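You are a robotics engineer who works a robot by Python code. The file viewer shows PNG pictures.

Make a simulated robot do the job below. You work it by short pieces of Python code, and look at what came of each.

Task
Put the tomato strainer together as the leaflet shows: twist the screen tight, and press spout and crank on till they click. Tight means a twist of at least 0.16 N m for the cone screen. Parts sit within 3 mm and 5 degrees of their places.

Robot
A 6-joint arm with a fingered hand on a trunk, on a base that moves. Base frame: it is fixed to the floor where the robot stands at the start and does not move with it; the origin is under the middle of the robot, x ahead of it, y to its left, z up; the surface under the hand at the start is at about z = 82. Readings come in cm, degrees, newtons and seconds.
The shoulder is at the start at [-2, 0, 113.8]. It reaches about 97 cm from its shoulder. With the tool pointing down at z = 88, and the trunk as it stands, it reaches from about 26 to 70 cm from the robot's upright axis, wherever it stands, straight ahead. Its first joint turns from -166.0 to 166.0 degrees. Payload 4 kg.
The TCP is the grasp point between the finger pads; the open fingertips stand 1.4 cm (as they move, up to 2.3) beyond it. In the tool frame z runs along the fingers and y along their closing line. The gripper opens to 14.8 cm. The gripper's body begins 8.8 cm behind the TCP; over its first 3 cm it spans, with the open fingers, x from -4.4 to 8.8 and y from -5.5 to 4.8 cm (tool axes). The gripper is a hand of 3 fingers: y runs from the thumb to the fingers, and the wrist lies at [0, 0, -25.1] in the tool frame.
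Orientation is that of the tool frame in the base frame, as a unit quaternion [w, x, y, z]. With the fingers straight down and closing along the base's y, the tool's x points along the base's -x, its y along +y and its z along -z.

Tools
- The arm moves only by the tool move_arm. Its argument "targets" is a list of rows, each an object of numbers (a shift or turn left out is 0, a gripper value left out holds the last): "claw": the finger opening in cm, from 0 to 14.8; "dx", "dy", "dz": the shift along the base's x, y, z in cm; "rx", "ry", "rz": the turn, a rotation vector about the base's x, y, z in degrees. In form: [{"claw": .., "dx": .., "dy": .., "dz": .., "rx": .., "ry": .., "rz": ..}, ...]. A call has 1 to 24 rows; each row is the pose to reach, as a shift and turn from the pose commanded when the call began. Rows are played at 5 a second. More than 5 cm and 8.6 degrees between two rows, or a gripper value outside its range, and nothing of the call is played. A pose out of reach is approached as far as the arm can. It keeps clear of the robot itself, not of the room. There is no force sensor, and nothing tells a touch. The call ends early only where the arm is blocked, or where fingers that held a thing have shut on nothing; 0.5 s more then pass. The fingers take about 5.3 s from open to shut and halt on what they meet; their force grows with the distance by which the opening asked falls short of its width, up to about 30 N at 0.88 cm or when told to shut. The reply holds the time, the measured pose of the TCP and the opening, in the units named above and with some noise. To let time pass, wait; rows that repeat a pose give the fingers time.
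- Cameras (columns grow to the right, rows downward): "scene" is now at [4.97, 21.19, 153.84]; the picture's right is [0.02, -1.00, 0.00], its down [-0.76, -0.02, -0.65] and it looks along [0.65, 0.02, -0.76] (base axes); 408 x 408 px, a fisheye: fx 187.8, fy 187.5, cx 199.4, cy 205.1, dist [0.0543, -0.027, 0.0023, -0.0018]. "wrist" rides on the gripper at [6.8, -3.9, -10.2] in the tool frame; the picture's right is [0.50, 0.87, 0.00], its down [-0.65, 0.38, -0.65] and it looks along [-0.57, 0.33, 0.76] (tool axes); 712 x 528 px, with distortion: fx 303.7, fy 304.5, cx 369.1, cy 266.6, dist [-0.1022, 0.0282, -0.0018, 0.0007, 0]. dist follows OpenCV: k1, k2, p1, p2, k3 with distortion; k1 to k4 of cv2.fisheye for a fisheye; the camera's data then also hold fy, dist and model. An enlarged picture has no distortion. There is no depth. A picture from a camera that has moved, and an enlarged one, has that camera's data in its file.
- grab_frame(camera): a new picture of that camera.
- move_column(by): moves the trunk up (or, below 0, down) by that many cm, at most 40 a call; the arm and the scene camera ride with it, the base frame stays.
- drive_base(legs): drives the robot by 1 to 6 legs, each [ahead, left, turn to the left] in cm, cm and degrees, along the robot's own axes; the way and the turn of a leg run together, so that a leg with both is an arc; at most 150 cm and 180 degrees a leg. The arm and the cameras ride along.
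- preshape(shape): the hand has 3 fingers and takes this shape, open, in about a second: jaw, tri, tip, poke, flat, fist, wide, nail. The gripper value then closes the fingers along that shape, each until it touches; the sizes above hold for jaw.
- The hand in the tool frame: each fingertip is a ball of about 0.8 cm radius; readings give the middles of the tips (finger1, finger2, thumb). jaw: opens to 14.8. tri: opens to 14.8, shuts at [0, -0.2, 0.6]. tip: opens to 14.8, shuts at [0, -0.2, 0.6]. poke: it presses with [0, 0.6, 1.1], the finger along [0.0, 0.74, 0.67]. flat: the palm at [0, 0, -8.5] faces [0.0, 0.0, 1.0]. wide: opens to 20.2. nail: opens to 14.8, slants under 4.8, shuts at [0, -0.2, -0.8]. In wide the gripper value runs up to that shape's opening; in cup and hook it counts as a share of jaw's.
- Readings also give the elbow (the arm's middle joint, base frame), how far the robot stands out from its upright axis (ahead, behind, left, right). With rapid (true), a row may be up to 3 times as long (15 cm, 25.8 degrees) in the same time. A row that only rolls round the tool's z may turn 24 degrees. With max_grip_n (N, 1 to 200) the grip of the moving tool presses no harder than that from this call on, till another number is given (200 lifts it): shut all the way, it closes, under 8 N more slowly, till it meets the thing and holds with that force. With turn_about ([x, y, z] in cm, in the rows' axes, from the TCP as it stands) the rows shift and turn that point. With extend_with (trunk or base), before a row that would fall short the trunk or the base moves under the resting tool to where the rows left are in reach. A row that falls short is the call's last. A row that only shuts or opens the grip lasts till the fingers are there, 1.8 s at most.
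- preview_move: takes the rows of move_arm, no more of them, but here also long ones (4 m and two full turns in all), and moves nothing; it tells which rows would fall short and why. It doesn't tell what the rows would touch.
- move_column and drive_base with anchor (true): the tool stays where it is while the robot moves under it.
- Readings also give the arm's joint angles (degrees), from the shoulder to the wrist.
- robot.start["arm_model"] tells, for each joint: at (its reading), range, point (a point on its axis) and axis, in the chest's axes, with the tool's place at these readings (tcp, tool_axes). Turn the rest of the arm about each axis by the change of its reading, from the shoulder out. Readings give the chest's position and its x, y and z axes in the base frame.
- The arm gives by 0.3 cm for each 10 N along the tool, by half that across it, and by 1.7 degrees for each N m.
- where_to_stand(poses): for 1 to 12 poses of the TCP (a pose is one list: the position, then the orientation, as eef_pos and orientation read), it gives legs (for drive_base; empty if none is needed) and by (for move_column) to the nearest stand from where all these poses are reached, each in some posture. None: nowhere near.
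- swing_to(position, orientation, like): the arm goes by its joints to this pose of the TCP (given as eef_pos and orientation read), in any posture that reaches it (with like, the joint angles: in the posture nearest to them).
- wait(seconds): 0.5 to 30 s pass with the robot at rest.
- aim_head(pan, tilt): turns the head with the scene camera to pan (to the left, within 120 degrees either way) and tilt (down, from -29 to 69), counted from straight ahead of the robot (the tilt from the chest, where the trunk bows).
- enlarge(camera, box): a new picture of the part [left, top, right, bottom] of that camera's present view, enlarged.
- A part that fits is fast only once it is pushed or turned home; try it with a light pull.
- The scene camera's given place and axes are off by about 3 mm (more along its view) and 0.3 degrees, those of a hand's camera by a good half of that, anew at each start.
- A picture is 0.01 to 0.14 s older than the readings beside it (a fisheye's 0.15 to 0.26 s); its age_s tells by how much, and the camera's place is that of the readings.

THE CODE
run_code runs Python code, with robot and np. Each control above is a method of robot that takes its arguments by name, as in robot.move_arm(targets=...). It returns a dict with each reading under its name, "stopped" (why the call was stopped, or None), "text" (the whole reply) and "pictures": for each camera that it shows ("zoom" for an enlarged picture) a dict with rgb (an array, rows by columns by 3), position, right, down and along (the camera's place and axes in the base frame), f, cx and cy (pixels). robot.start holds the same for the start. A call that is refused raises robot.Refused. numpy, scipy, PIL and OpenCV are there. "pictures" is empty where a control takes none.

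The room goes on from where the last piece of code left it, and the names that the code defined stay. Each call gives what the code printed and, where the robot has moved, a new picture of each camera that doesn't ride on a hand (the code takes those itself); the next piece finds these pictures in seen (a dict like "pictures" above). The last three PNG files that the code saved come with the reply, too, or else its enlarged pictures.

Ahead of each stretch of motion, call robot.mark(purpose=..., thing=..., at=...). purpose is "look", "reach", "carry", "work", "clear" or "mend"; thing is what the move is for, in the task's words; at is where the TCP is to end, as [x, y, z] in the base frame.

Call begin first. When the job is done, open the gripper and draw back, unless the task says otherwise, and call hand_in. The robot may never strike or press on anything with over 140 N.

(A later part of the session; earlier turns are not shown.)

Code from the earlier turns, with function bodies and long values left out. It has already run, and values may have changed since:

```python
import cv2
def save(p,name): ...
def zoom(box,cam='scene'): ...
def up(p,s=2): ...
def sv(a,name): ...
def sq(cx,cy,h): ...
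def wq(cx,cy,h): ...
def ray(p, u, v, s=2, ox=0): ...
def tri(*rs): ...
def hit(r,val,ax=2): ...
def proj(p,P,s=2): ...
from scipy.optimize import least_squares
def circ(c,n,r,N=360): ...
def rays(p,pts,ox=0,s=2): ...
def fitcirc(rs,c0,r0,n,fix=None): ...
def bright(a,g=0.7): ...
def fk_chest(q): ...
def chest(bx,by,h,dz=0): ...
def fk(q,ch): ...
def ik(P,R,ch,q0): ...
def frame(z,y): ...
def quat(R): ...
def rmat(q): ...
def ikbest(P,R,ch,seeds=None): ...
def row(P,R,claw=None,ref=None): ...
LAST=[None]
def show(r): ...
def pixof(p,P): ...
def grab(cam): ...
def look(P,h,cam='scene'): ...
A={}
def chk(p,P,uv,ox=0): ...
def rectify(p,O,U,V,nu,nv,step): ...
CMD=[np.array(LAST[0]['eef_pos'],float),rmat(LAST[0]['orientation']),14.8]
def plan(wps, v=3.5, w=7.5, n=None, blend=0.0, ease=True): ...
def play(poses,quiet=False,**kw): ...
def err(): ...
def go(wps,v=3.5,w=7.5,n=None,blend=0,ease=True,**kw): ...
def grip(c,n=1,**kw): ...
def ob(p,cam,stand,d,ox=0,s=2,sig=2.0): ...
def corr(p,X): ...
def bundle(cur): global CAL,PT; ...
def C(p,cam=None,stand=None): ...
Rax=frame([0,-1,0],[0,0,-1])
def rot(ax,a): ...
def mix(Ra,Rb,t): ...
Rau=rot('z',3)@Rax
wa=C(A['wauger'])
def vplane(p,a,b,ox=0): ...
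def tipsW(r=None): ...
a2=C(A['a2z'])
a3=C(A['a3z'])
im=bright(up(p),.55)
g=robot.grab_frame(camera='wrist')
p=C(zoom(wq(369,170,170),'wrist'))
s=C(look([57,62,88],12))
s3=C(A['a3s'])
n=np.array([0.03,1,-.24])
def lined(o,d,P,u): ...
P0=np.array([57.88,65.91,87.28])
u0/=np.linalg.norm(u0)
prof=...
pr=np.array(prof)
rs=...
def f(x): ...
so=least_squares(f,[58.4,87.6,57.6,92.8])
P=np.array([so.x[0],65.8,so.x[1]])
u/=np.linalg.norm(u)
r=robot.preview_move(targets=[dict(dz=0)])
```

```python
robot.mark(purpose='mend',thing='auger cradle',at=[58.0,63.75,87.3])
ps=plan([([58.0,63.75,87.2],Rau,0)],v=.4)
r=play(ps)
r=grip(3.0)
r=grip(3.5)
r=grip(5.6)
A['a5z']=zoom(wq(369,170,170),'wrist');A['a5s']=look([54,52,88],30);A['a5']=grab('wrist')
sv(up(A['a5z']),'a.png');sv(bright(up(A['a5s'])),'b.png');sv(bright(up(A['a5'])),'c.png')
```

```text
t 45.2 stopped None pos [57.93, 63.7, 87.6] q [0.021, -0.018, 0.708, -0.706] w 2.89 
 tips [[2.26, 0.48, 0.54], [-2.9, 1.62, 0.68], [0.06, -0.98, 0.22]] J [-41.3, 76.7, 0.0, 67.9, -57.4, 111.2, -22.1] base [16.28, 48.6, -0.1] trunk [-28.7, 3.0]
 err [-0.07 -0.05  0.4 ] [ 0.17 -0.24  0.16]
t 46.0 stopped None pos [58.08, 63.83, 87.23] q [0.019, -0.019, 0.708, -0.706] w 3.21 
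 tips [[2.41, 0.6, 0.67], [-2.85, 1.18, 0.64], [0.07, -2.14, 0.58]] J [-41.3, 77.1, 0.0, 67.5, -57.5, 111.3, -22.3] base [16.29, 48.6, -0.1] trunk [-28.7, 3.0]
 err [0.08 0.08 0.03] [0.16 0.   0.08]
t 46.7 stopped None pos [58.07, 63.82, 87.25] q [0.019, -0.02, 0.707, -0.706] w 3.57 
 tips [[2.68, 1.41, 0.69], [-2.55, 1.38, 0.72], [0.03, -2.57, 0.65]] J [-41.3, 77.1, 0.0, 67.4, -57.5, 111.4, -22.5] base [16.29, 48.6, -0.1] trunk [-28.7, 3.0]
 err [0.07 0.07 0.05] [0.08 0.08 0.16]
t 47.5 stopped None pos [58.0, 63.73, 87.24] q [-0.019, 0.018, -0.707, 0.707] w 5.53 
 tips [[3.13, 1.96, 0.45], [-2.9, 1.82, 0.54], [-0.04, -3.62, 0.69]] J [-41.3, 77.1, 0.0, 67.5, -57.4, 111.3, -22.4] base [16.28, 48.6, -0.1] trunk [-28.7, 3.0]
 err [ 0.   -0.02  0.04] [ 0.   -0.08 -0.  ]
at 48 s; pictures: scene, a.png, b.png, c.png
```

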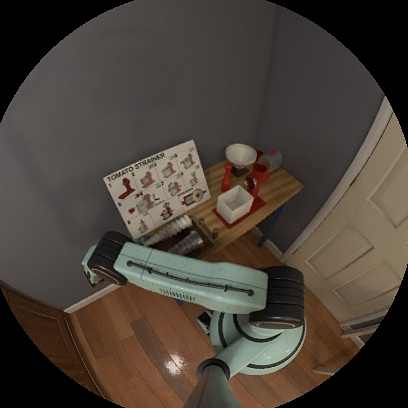

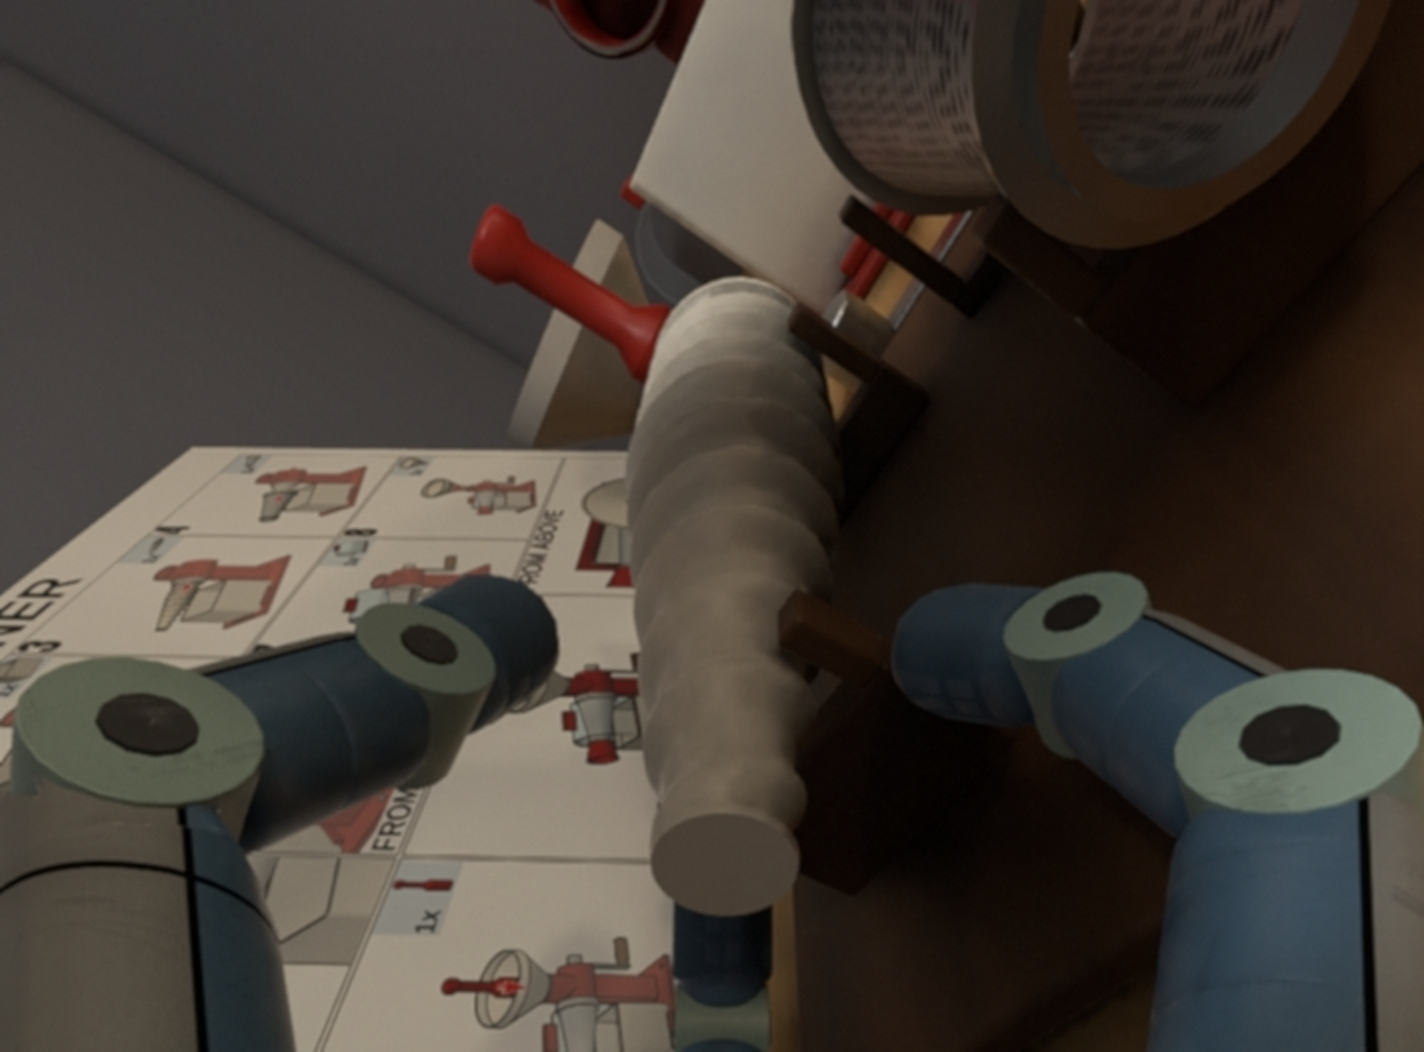

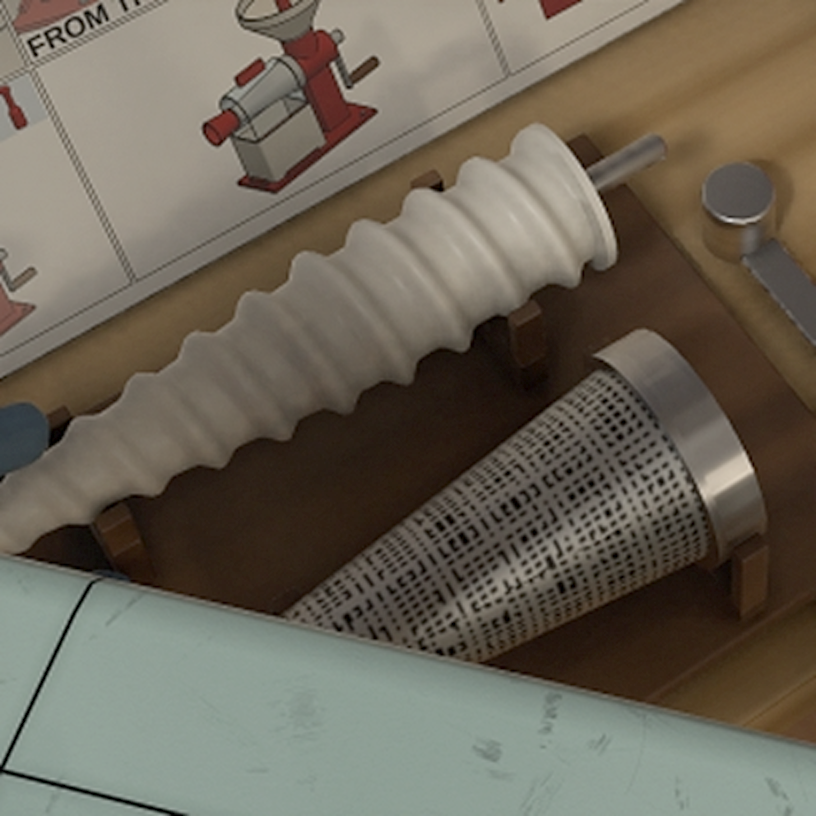

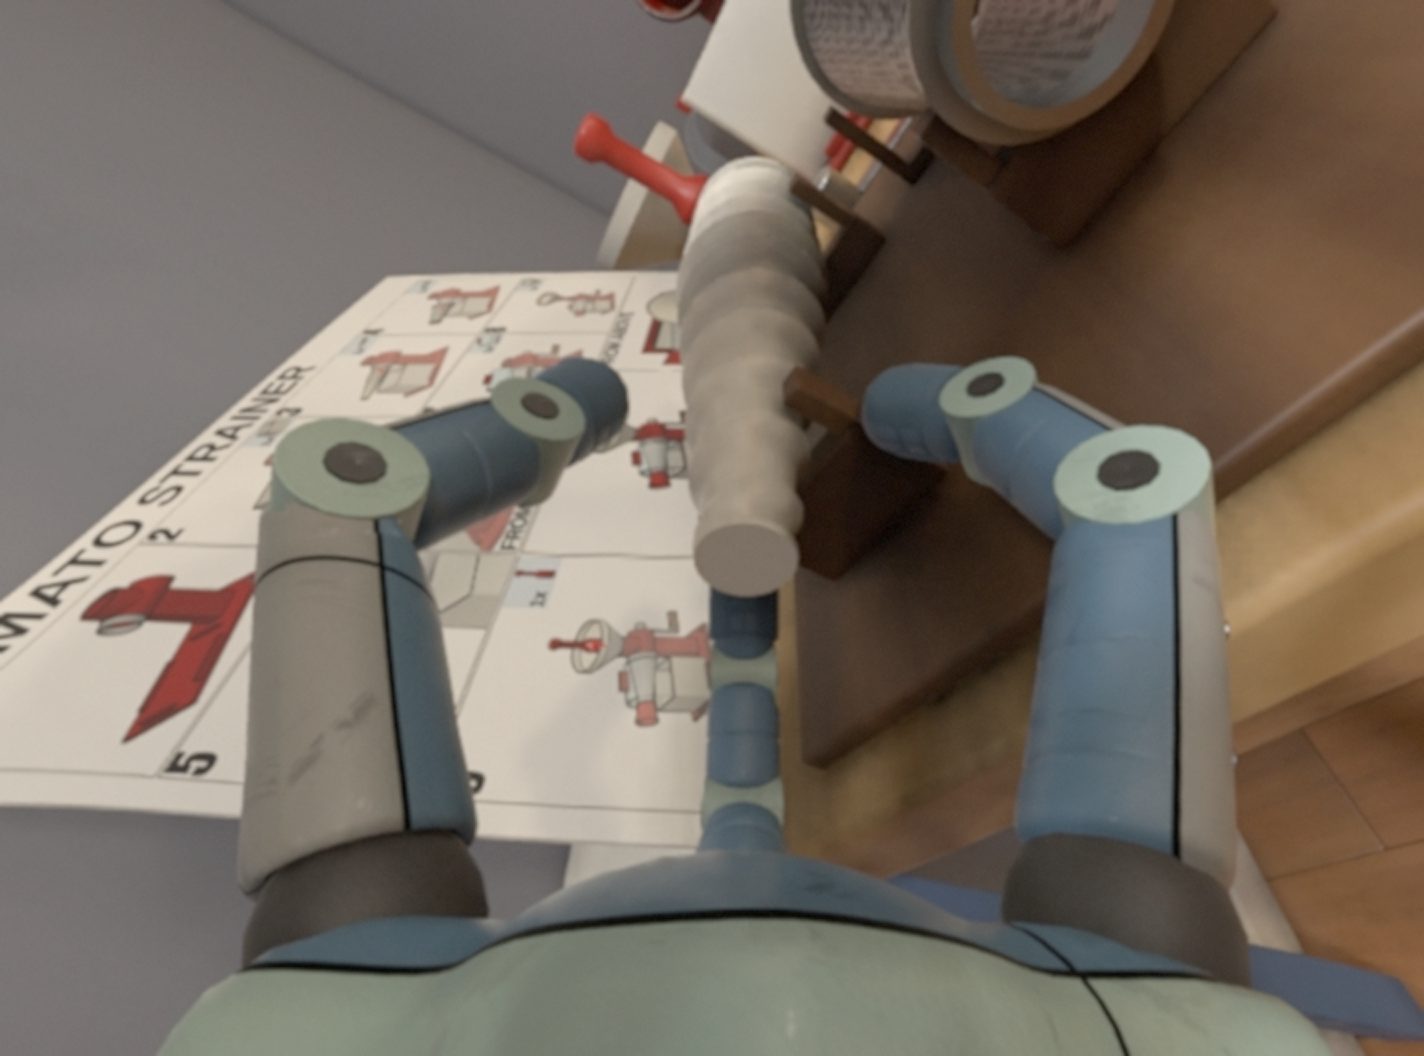

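```python
robot.mark(purpose='reach',thing='auger',at=[57.95,64.65,87.25])
Rau=rot('z',2)@Rax
ps=plan([([57.95,64.65,87.25],Rau,4.6)],v=.5)
ps+=[(ps[-1][0],ps[-1][1],0.0)]
r=play(ps)
print(tipsW())
A['a6z']=zoom(wq(369,170,170),'wrist')
sv(up(A['a6z']),'a.png')
```

```text
t 50.0 stopped None pos [57.93, 64.56, 87.36] q [0.013, -0.013, 0.707, -0.706] w 1.92 
 tips [[1.48, 0.82, 0.54], [-1.53, 0.78, 0.51], [0.05, -1.49, 0.53]] J [-41.7, 78.1, 0.0, 64.7, -56.8, 112.8, -23.6] base [16.28, 48.6, -0.1] trunk [-28.7, 3.0]
 err [-0.02 -0.09  0.11] [0.08 0.   0.11]
[[56.47 63.97 86.54]
 [59.48 64.11 86.58]
 [57.9  64.03 88.85]]
at 50 s; pictures: scene, a.png
```

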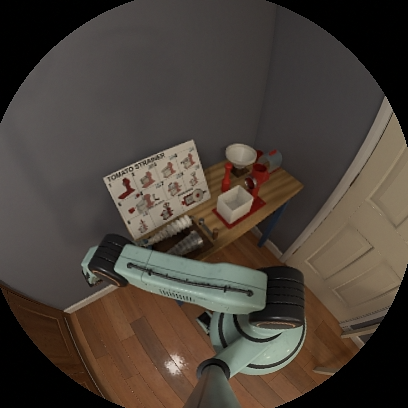

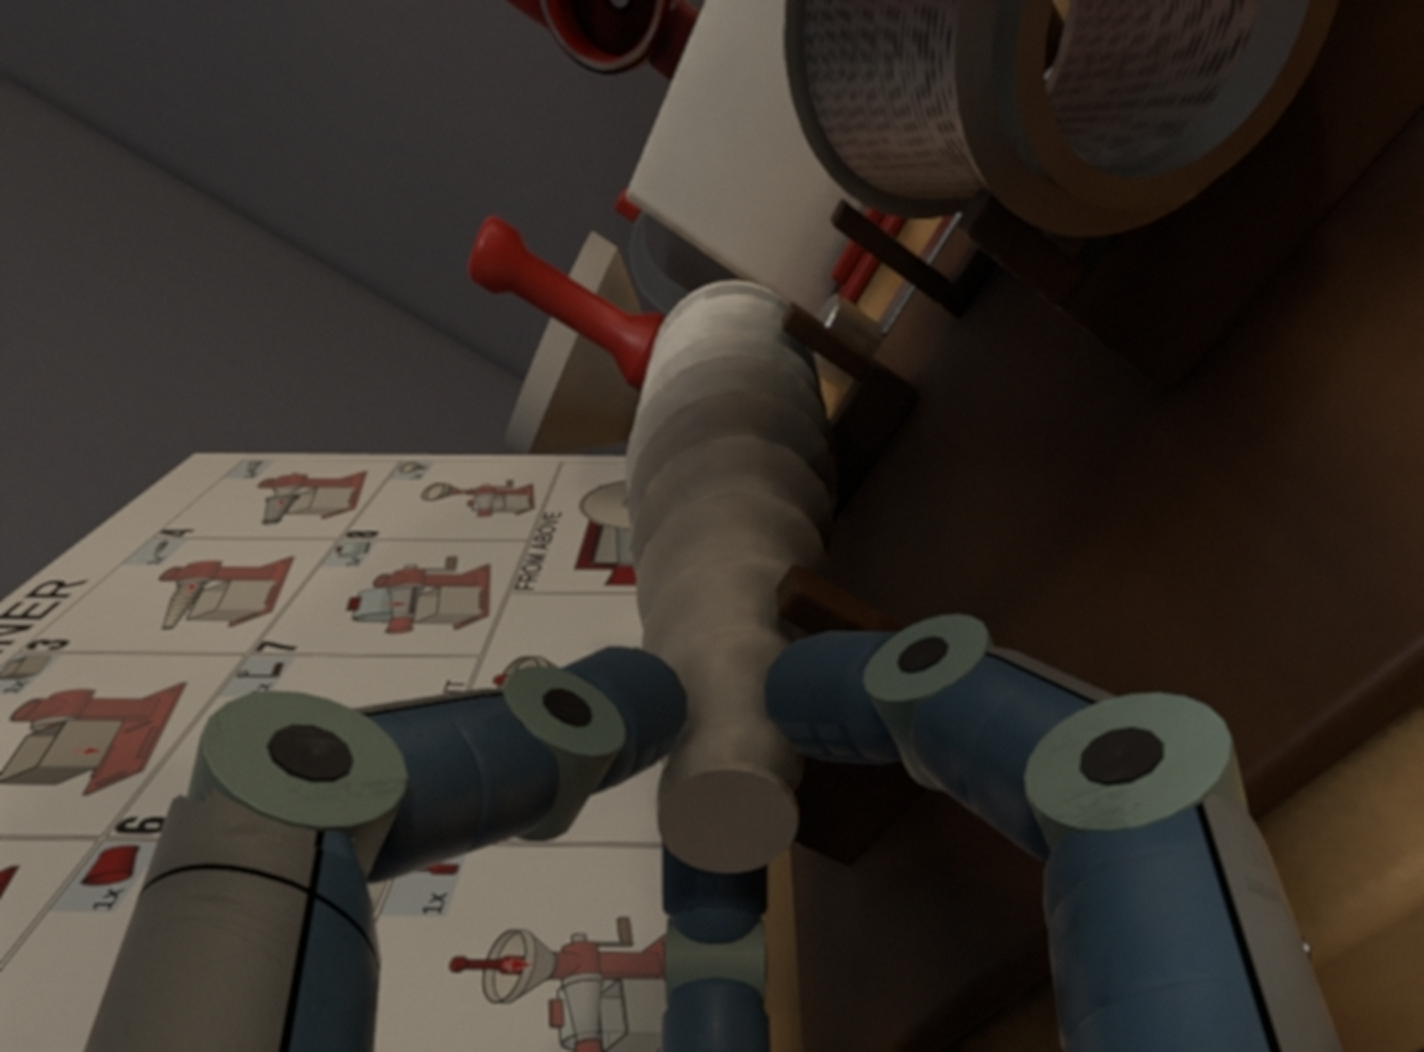

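```python
robot.mark(purpose='carry',thing='auger',at=[52.7,27.3,98])
r=go([(CMD[0]+[0,0,2.0],)],v=.7)
A['a7z']=zoom(wq(369,170,170),'wrist');A['a7s']=look([54,52,88],30)
sv(up(A['a7z']),'a.png');sv(bright(up(A['a7s'])),'b.png')
```

```text
t 51.2 stopped None pos [57.93, 64.64, 89.37] q [0.013, -0.013, 0.709, -0.705] w 1.91 
 tips [[1.48, 0.82, 0.54], [-1.53, 0.78, 0.51], [0.05, -1.49, 0.53]] J [-41.9, 74.9, 0.0, 67.7, -56.5, 112.7, -23.6] base [16.28, 48.6, -0.1] trunk [-28.7, 3.0]
 err [-0.02 -0.01  0.12] [0.32 0.01 0.11]
at 51 s; pictures: scene, a.png, b.png
```

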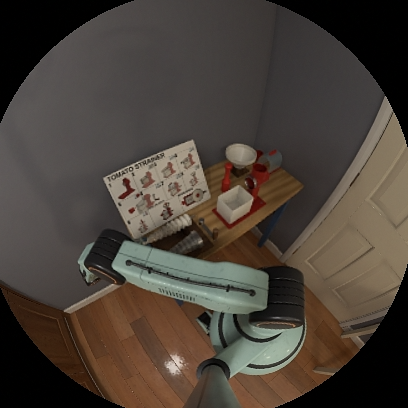

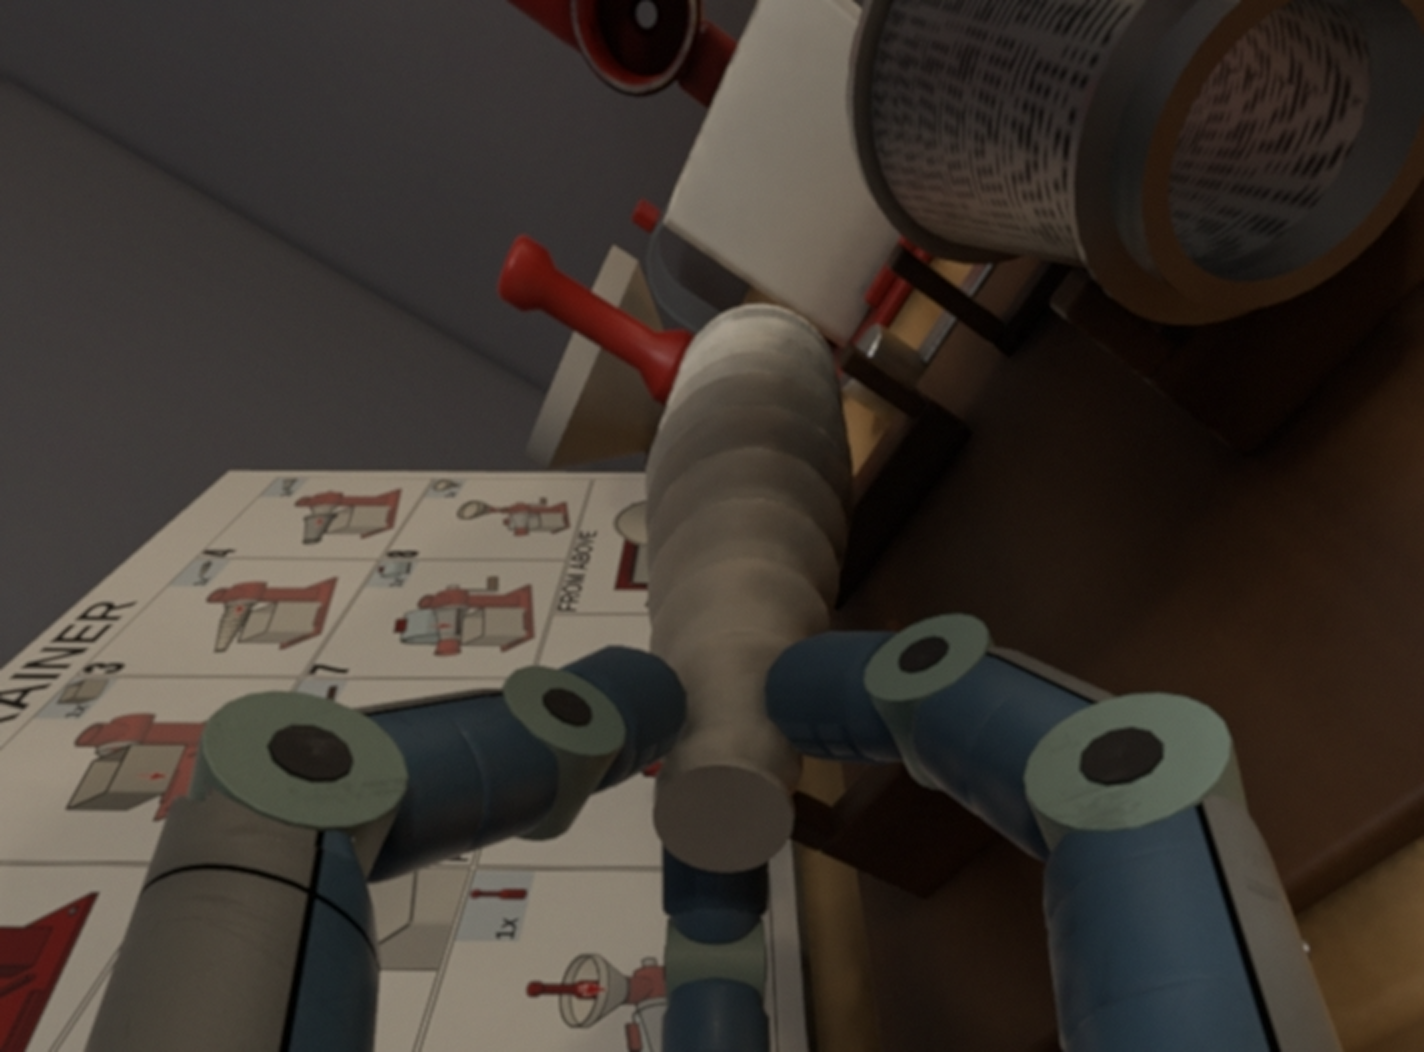

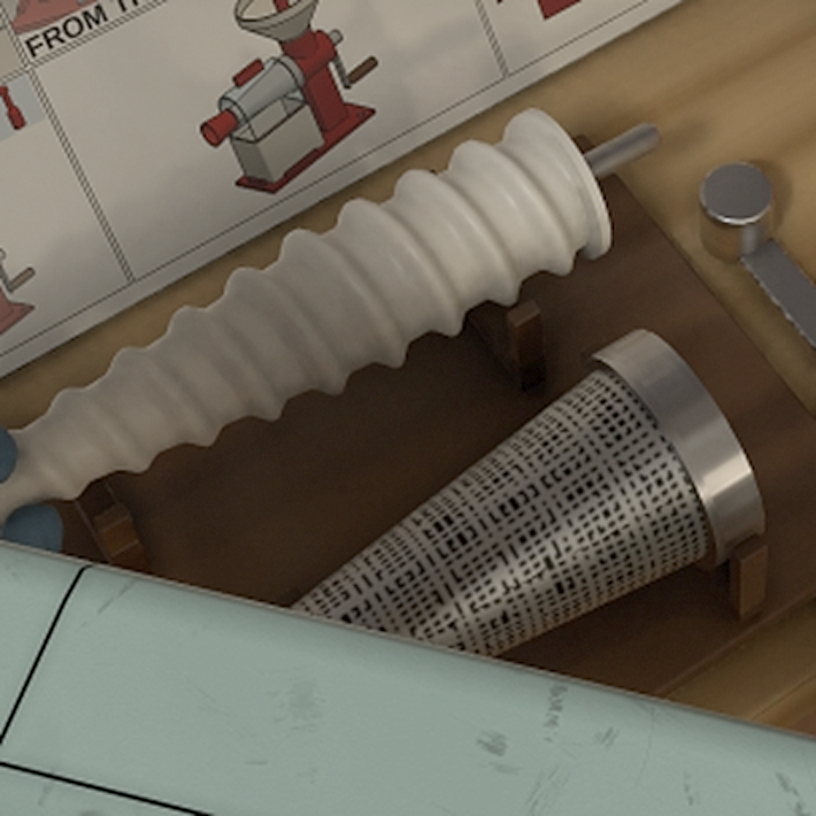

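```python
Rau2=rot('x',-3)@rot('z',1.4)@Rax
print(Rau2[:,2])
wps=[([57.9,63.6,93.5],Rau),([55.5,56,98],Rau2),([52.75,43,98.1],Rau2)]
print(robot.preview_move(targets=[row(*w_) for w_ in wps])['text'])
r=go(wps,v=1.8,blend=1.5)
A['a8z']=zoom(wq(369,170,170),'wrist');A['a8s']=look([52.7,22,98],24);A['a8c']=zoom(wq(369,70,70),'wrist')
sv(up(A['a8z']),'a.png');sv(bright(up(A['a8s'])),'b.png');sv(bright(up(A['a8c'])),'c.png')
```

```text
[ 0.02 -1.    0.05]
every row is in reach
fingertips at the last pose, as now bent (base frame): [[51.2, 42.4, 97.4], [54.2, 42.5, 97.4], [52.7, 42.5, 99.7]]
t 54.9 stopped None pos [52.69, 42.9, 98.18] q [-0.009, 0.011, -0.69, 0.724] w 1.92 
 tips [[1.48, 0.82, 0.54], [-1.53, 0.85, 0.52], [0.03, -1.32, 0.52]] J [-25.7, 51.7, 0.0, 113.7, -66.8, 98.8, -6.8] base [16.28, 48.6, -0.1] trunk [-28.7, 3.0]
 err [-0.06 -0.1   0.08] [0.24 0.13 0.22]
at 55 s; pictures: scene, a.png, b.png, c.png
```

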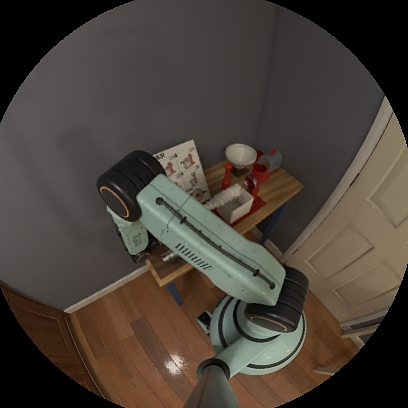

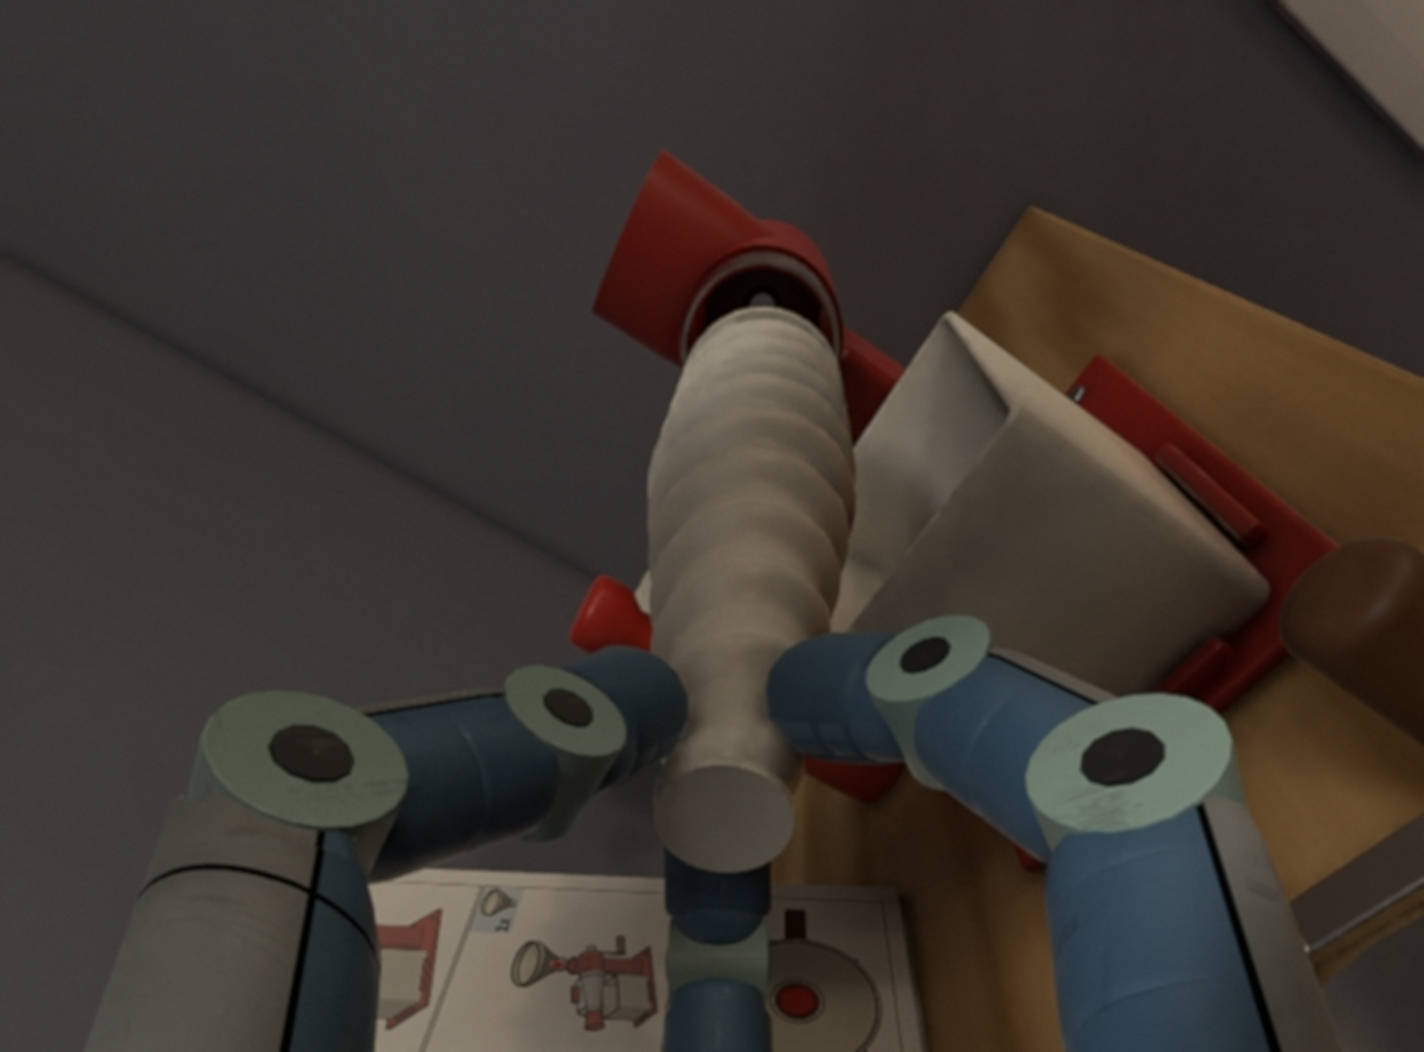

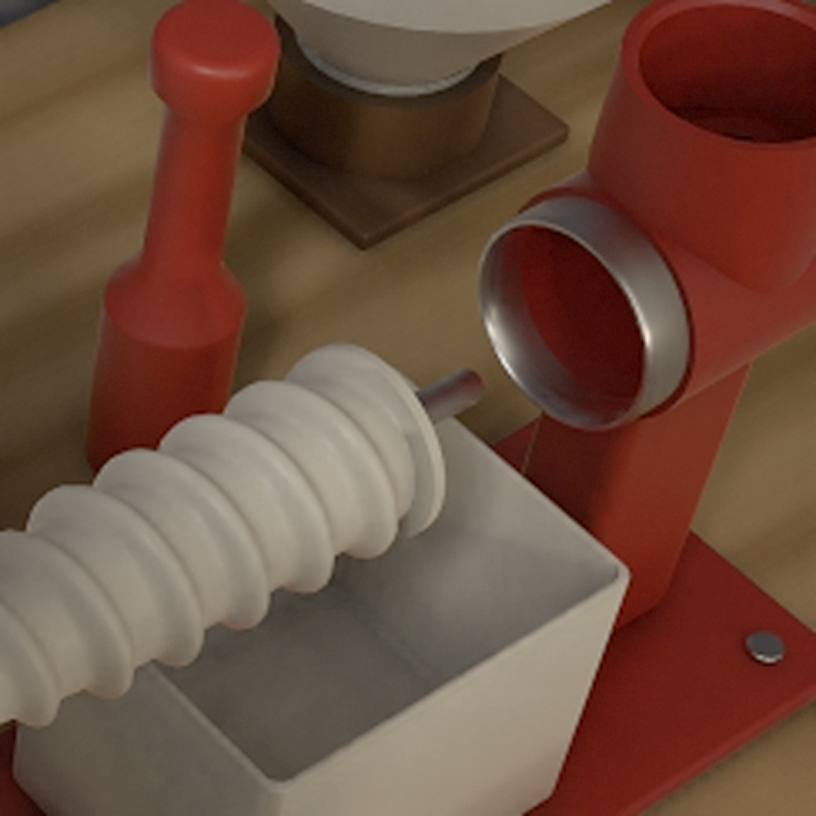

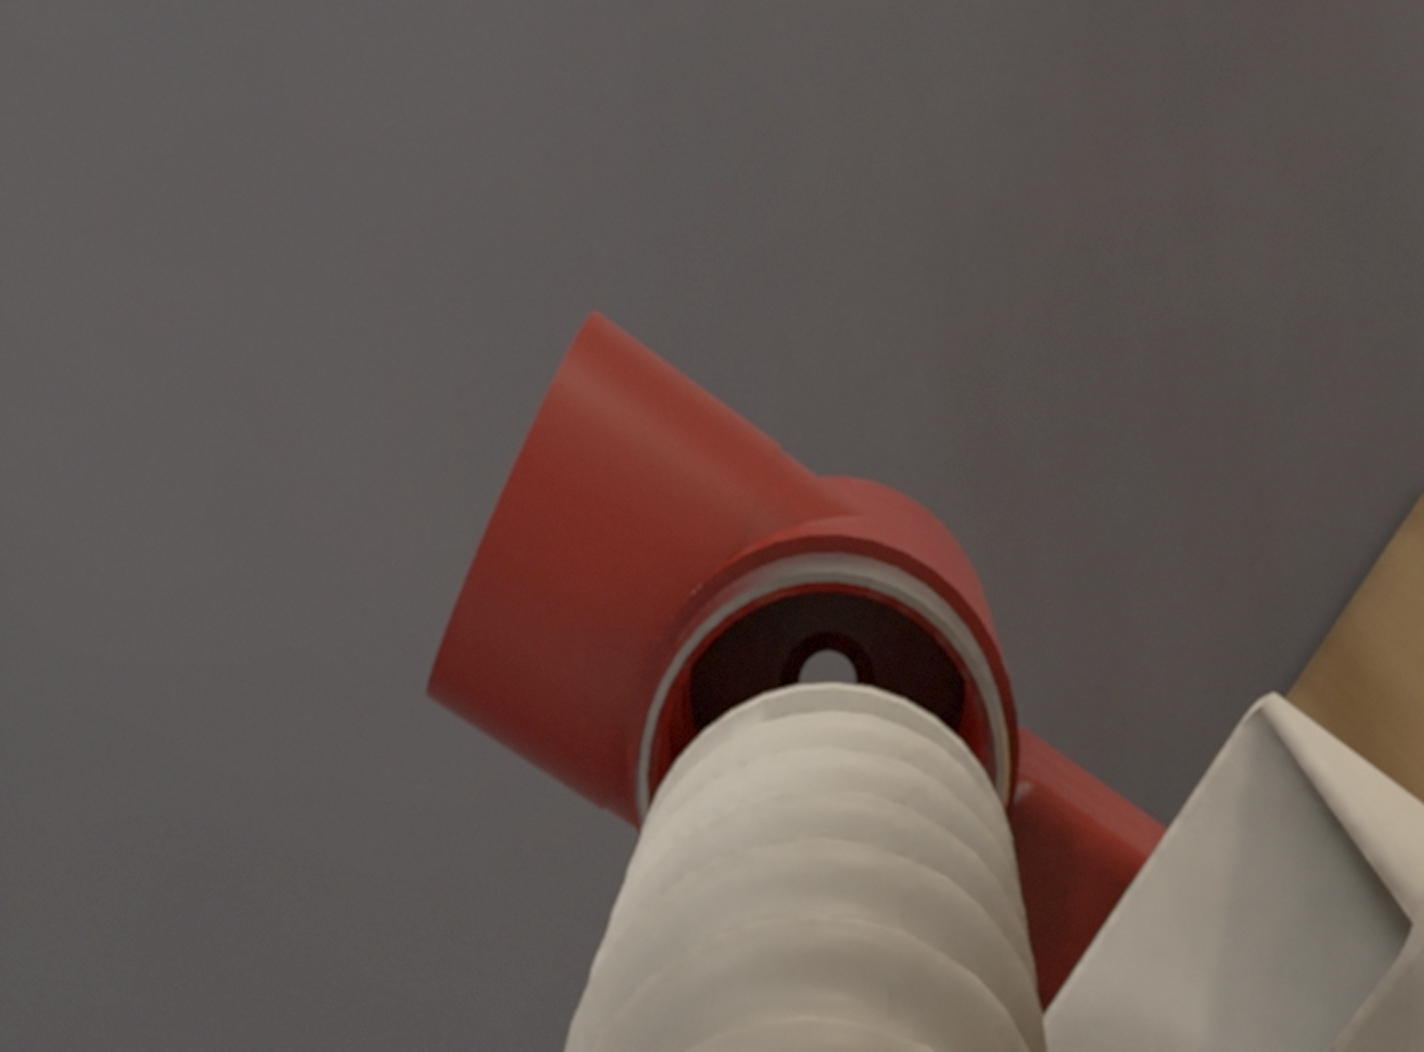

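```python
s=C(A['a8s']);c=C(A['a8c']);z=C(A['a8z'])
Rm=rays(s,[(479,290),(490,242),(530,221),(580,235),(630,290),(650,360),(635,412),(592,429),(535,405),(492,345)])+rays(c,[(645,780),(665,690),(730,612),(830,576),(925,612),(985,690),(1003,770)])
print('collar',fitcirc(Rm,[52.7,15.67,98],3,[0,1,0]),fitcirc(Rm,[52.7,15.67,98],3,[0,1,0],fix=[1]))
Rb=rays(c,[(700,590),(760,550),(830,534),(910,555),(980,630),(1018,740)])+rays(s,[(525,207),(560,188),(610,200),(668,255),(694,330),(678,388)])
print('barrel',fitcirc(Rb,[52.7,14.35,98],3.25,[0,1,0]),fitcirc(Rb,[52.7,14.35,98],3.25,[0,1,0],fix=[1]))
Re=rays(s,[(340,343),(380,360),(415,392),(437,440),(445,480),(435,520)])+rays(c,[(668,775),(720,718),(770,691),(830,682),(890,692),(945,725),(990,780)])
print('end',fitcirc(Re,[52.7,22.75,98],2.7,[0,1,0]),fitcirc(Re,[52.7,22.75,98],2.7,[0,1,0],fix=[1]))
print('tip',fitcirc(rays(z,[(655,815),(675,780),(722,766),(772,781),(793,820),(770,857),(724,871),(675,854)]),[52.7,44.25,98],1,[0,1,0],fix=[1]))
print('hole',hit(ray(c,828,683),6,1),'shaft',hit(ray(s,474,386),98,2))
```

```text
collar (array([52.83, 15.64, 97.86,  2.99]), 0.066) (array([52.81, 15.67, 97.88,  2.99]), 0.069)
barrel (array([52.78, 14.39, 98.  ,  3.27]), 0.126) (array([52.78, 14.35, 97.99,  3.27]), 0.135)
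end (array([52.7 , 22.49, 97.8 ,  2.67]), 0.047) (array([52.72, 22.75, 97.84,  2.75]), 0.191)
tip (array([52.56, 44.25, 98.04,  0.94]), 0.017)
hole [52.9   6.   97.91] shaft [52.45 19.19 98.  ]
at 55 s; pictures: none, as the robot has not moved
```

```python
Rau3=rot('x',-3.5)@rot('z',1.3)@Rax
r=go([([52.92,37.2,98.05],Rau3),([52.92,34.5,98.05],Rau3)],v=.9)
A['a9z']=zoom(wq(369,170,170),'wrist');A['a9s']=look([52.7,16,98],24)
sv(up(A['a9z']),'a.png');sv(bright(up(A['a9s'])),'b.png')
```

```text
t 57.5 stopped None pos [52.77, 34.44, 98.19] q [-0.009, 0.008, -0.686, 0.727] w 1.91 
 tips [[1.47, 0.91, 0.42], [-1.53, 0.85, 0.52], [0.03, -1.32, 0.52]] J [-14.9, 50.8, 0.0, 118.9, -76.9, 96.0, -3.2] base [16.28, 48.6, -0.1] trunk [-28.7, 3.0]
 err [-0.15 -0.06  0.14] [ 0.18 -0.12  0.08]
at 58 s; pictures: scene, a.png, b.png
```

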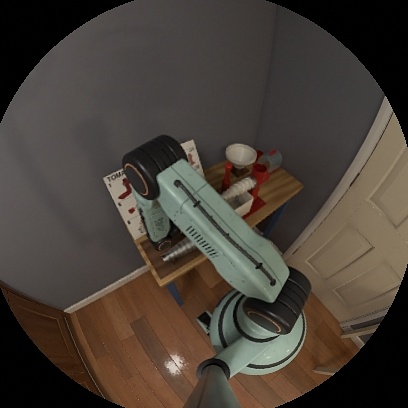

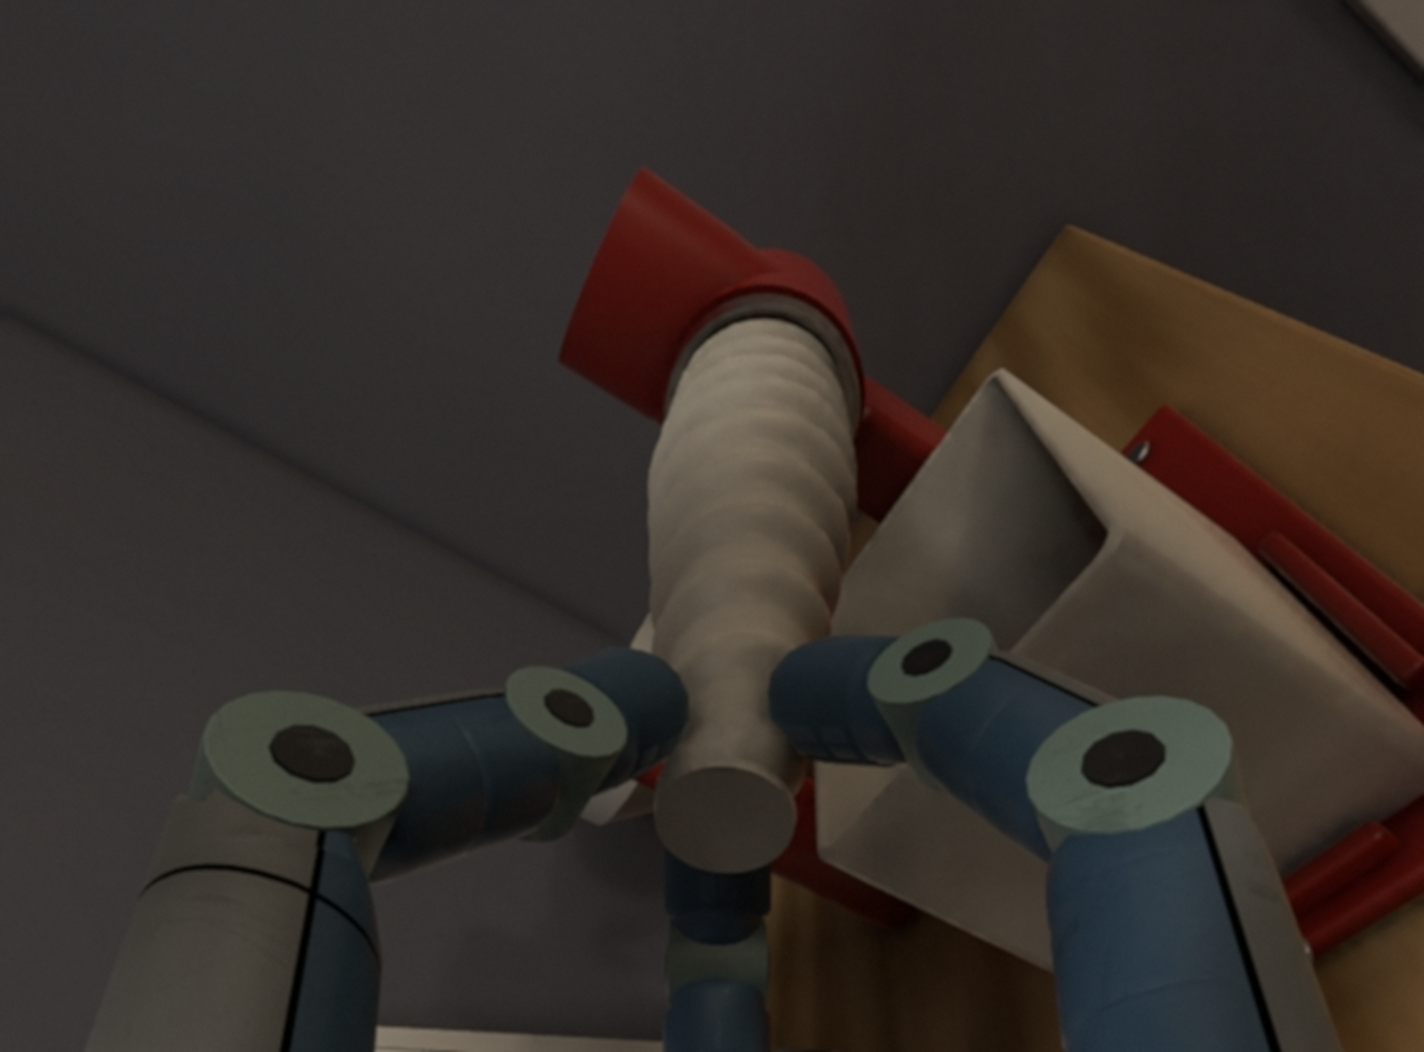

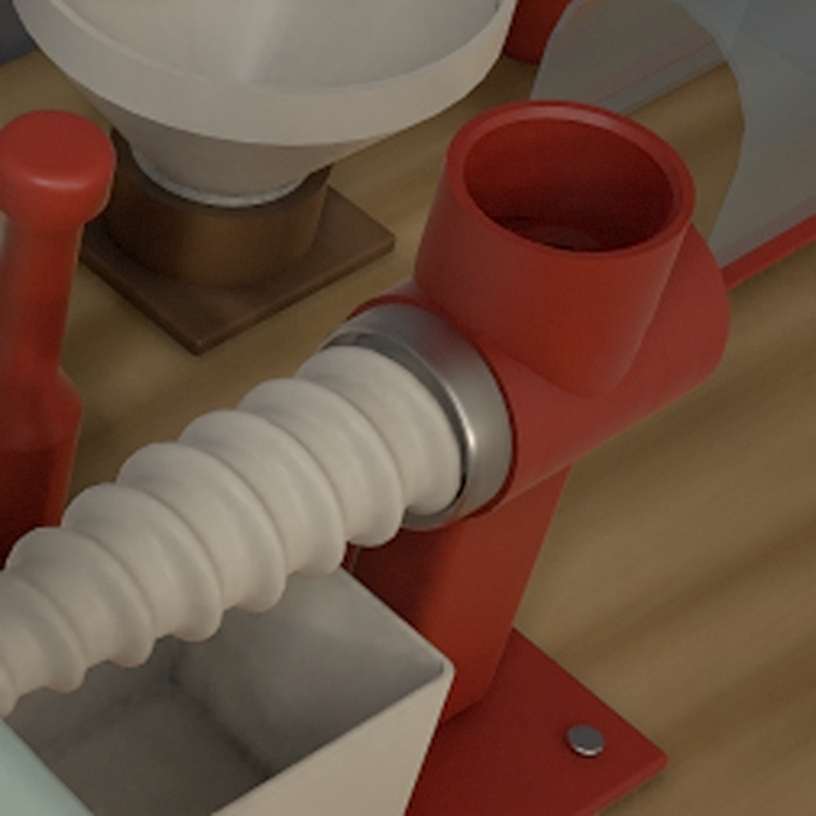

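```python
r=go([([52.95,27.3,97.97],Rau3)],v=.8)
A['a10z']=zoom(wq(369,170,170),'wrist');A['a10s']=look([52.7,12,98],20)
sv(up(A['a10z']),'a.png');sv(bright(up(A['a10s'])),'b.png')
```

```text
t 59.9 stopped None pos [52.74, 27.48, 98.08] q [-0.009, 0.007, -0.686, 0.728] w 1.92 
 tips [[1.47, 0.91, 0.42], [-1.53, 0.85, 0.52], [0.03, -1.32, 0.52]] J [-5.2, 50.3, 0.0, 121.1, -86.3, 94.2, -1.8] base [16.28, 48.6, -0.1] trunk [-28.7, 3.0]
 err [-0.21  0.18  0.11] [ 0.1 -0.2  0. ]
at 60 s; pictures: scene, a.png, b.png
```

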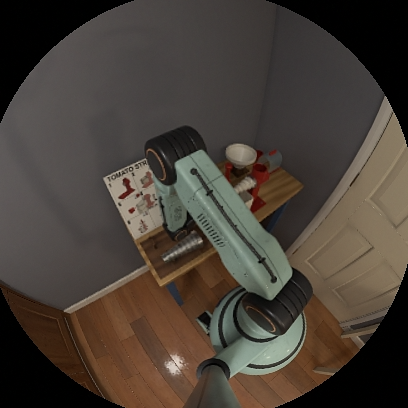

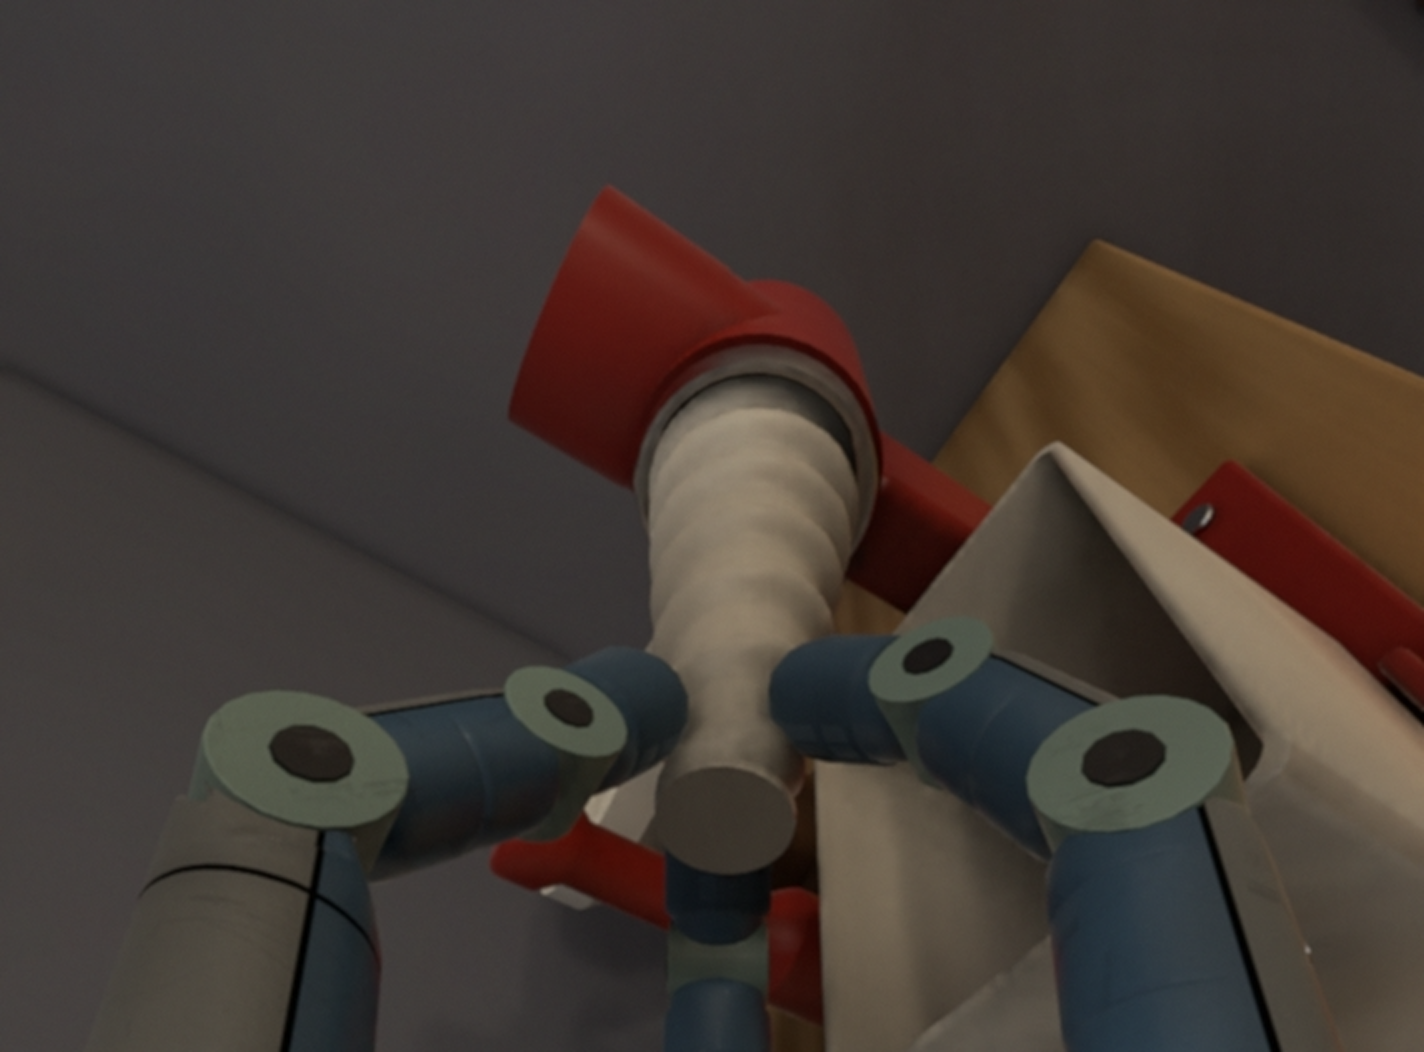

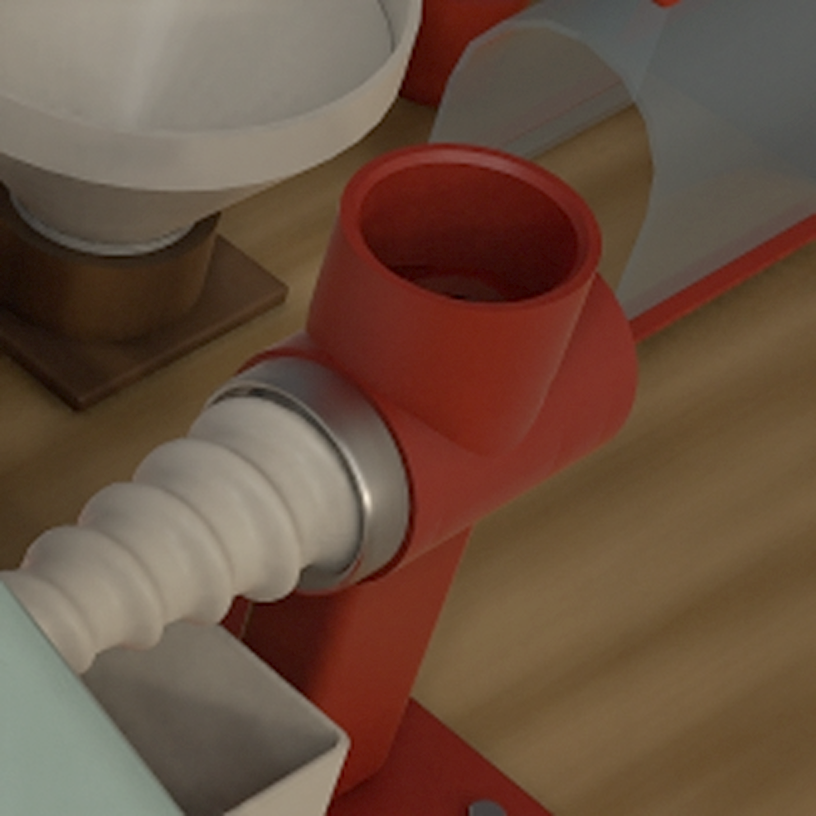

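```python
robot.mark(purpose='work',thing='auger',at=[52.8,27.2,98])
r=go([([52.97,26.9,97.95],Rau3)],n=2)
```

```text
t 60.5 stopped None pos [52.76, 27.44, 98.09] q [-0.009, 0.008, -0.686, 0.728] w 1.94 
 tips [[1.47, 0.91, 0.42], [-1.53, 0.85, 0.52], [0.03, -1.32, 0.52]] J [-4.9, 50.3, 0.0, 121.0, -86.5, 94.1, -1.7] base [16.28, 48.62, -0.0] trunk [-28.7, 3.0]
 err [-0.21  0.54  0.14] [ 0.1  -0.12  0.08]
at 61 s; pictures: scene
```

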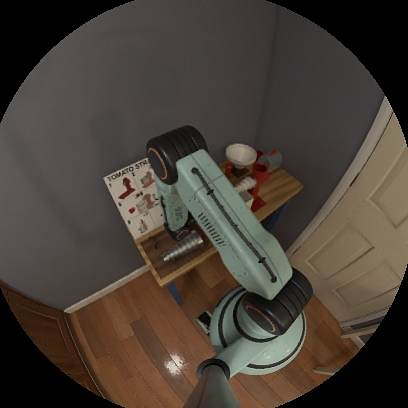

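```python
robot.mark(purpose='clear',thing='auger',at=[52.85,33,98.2])
P=np.array([52.85,27.35,98.0])
r=play([(P,Rau3,0),(P,Rau3,4.2)],quiet=True)
robot.mark(purpose='reach',thing='cone screen',at=[48.37,62.0,87.25])
Rsc=Rax@rot('z',-120)
r=go([([52.8,32.5,98.3],Rau3,5.0),([50,53,97],mix(Rau3,Rsc,.7),5.5),([48.4,63.2,91.3],Rsc,5.5)],w=8.3,blend=1)
A['s1']=grab('wrist');A['s1z']=zoom(wq(369,170,170),'wrist');A['s1s']=look([52.7,20,98],24)
sv(up(A['s1']),'a.png');sv(up(A['s1z']),'b.png');sv(bright(up(A['s1s'])),'c.png')
```

```text
t 65.7 stopped None pos [48.33, 63.19, 91.26] q [0.612, 0.613, -0.353, 0.354] w 5.4 
 tips [[3.01, 1.86, 0.5], [-3.1, 1.71, 0.62], [0.05, -3.42, 0.61]] J [-47.0, 66.5, 0.0, 88.5, -45.8, 108.0, -130.8] base [16.28, 48.6, -0.1] trunk [-28.7, 3.0]
 err [-0.07 -0.01 -0.04] [0.03 0.02 0.11]
at 66 s; pictures: scene, a.png, b.png, c.png
```

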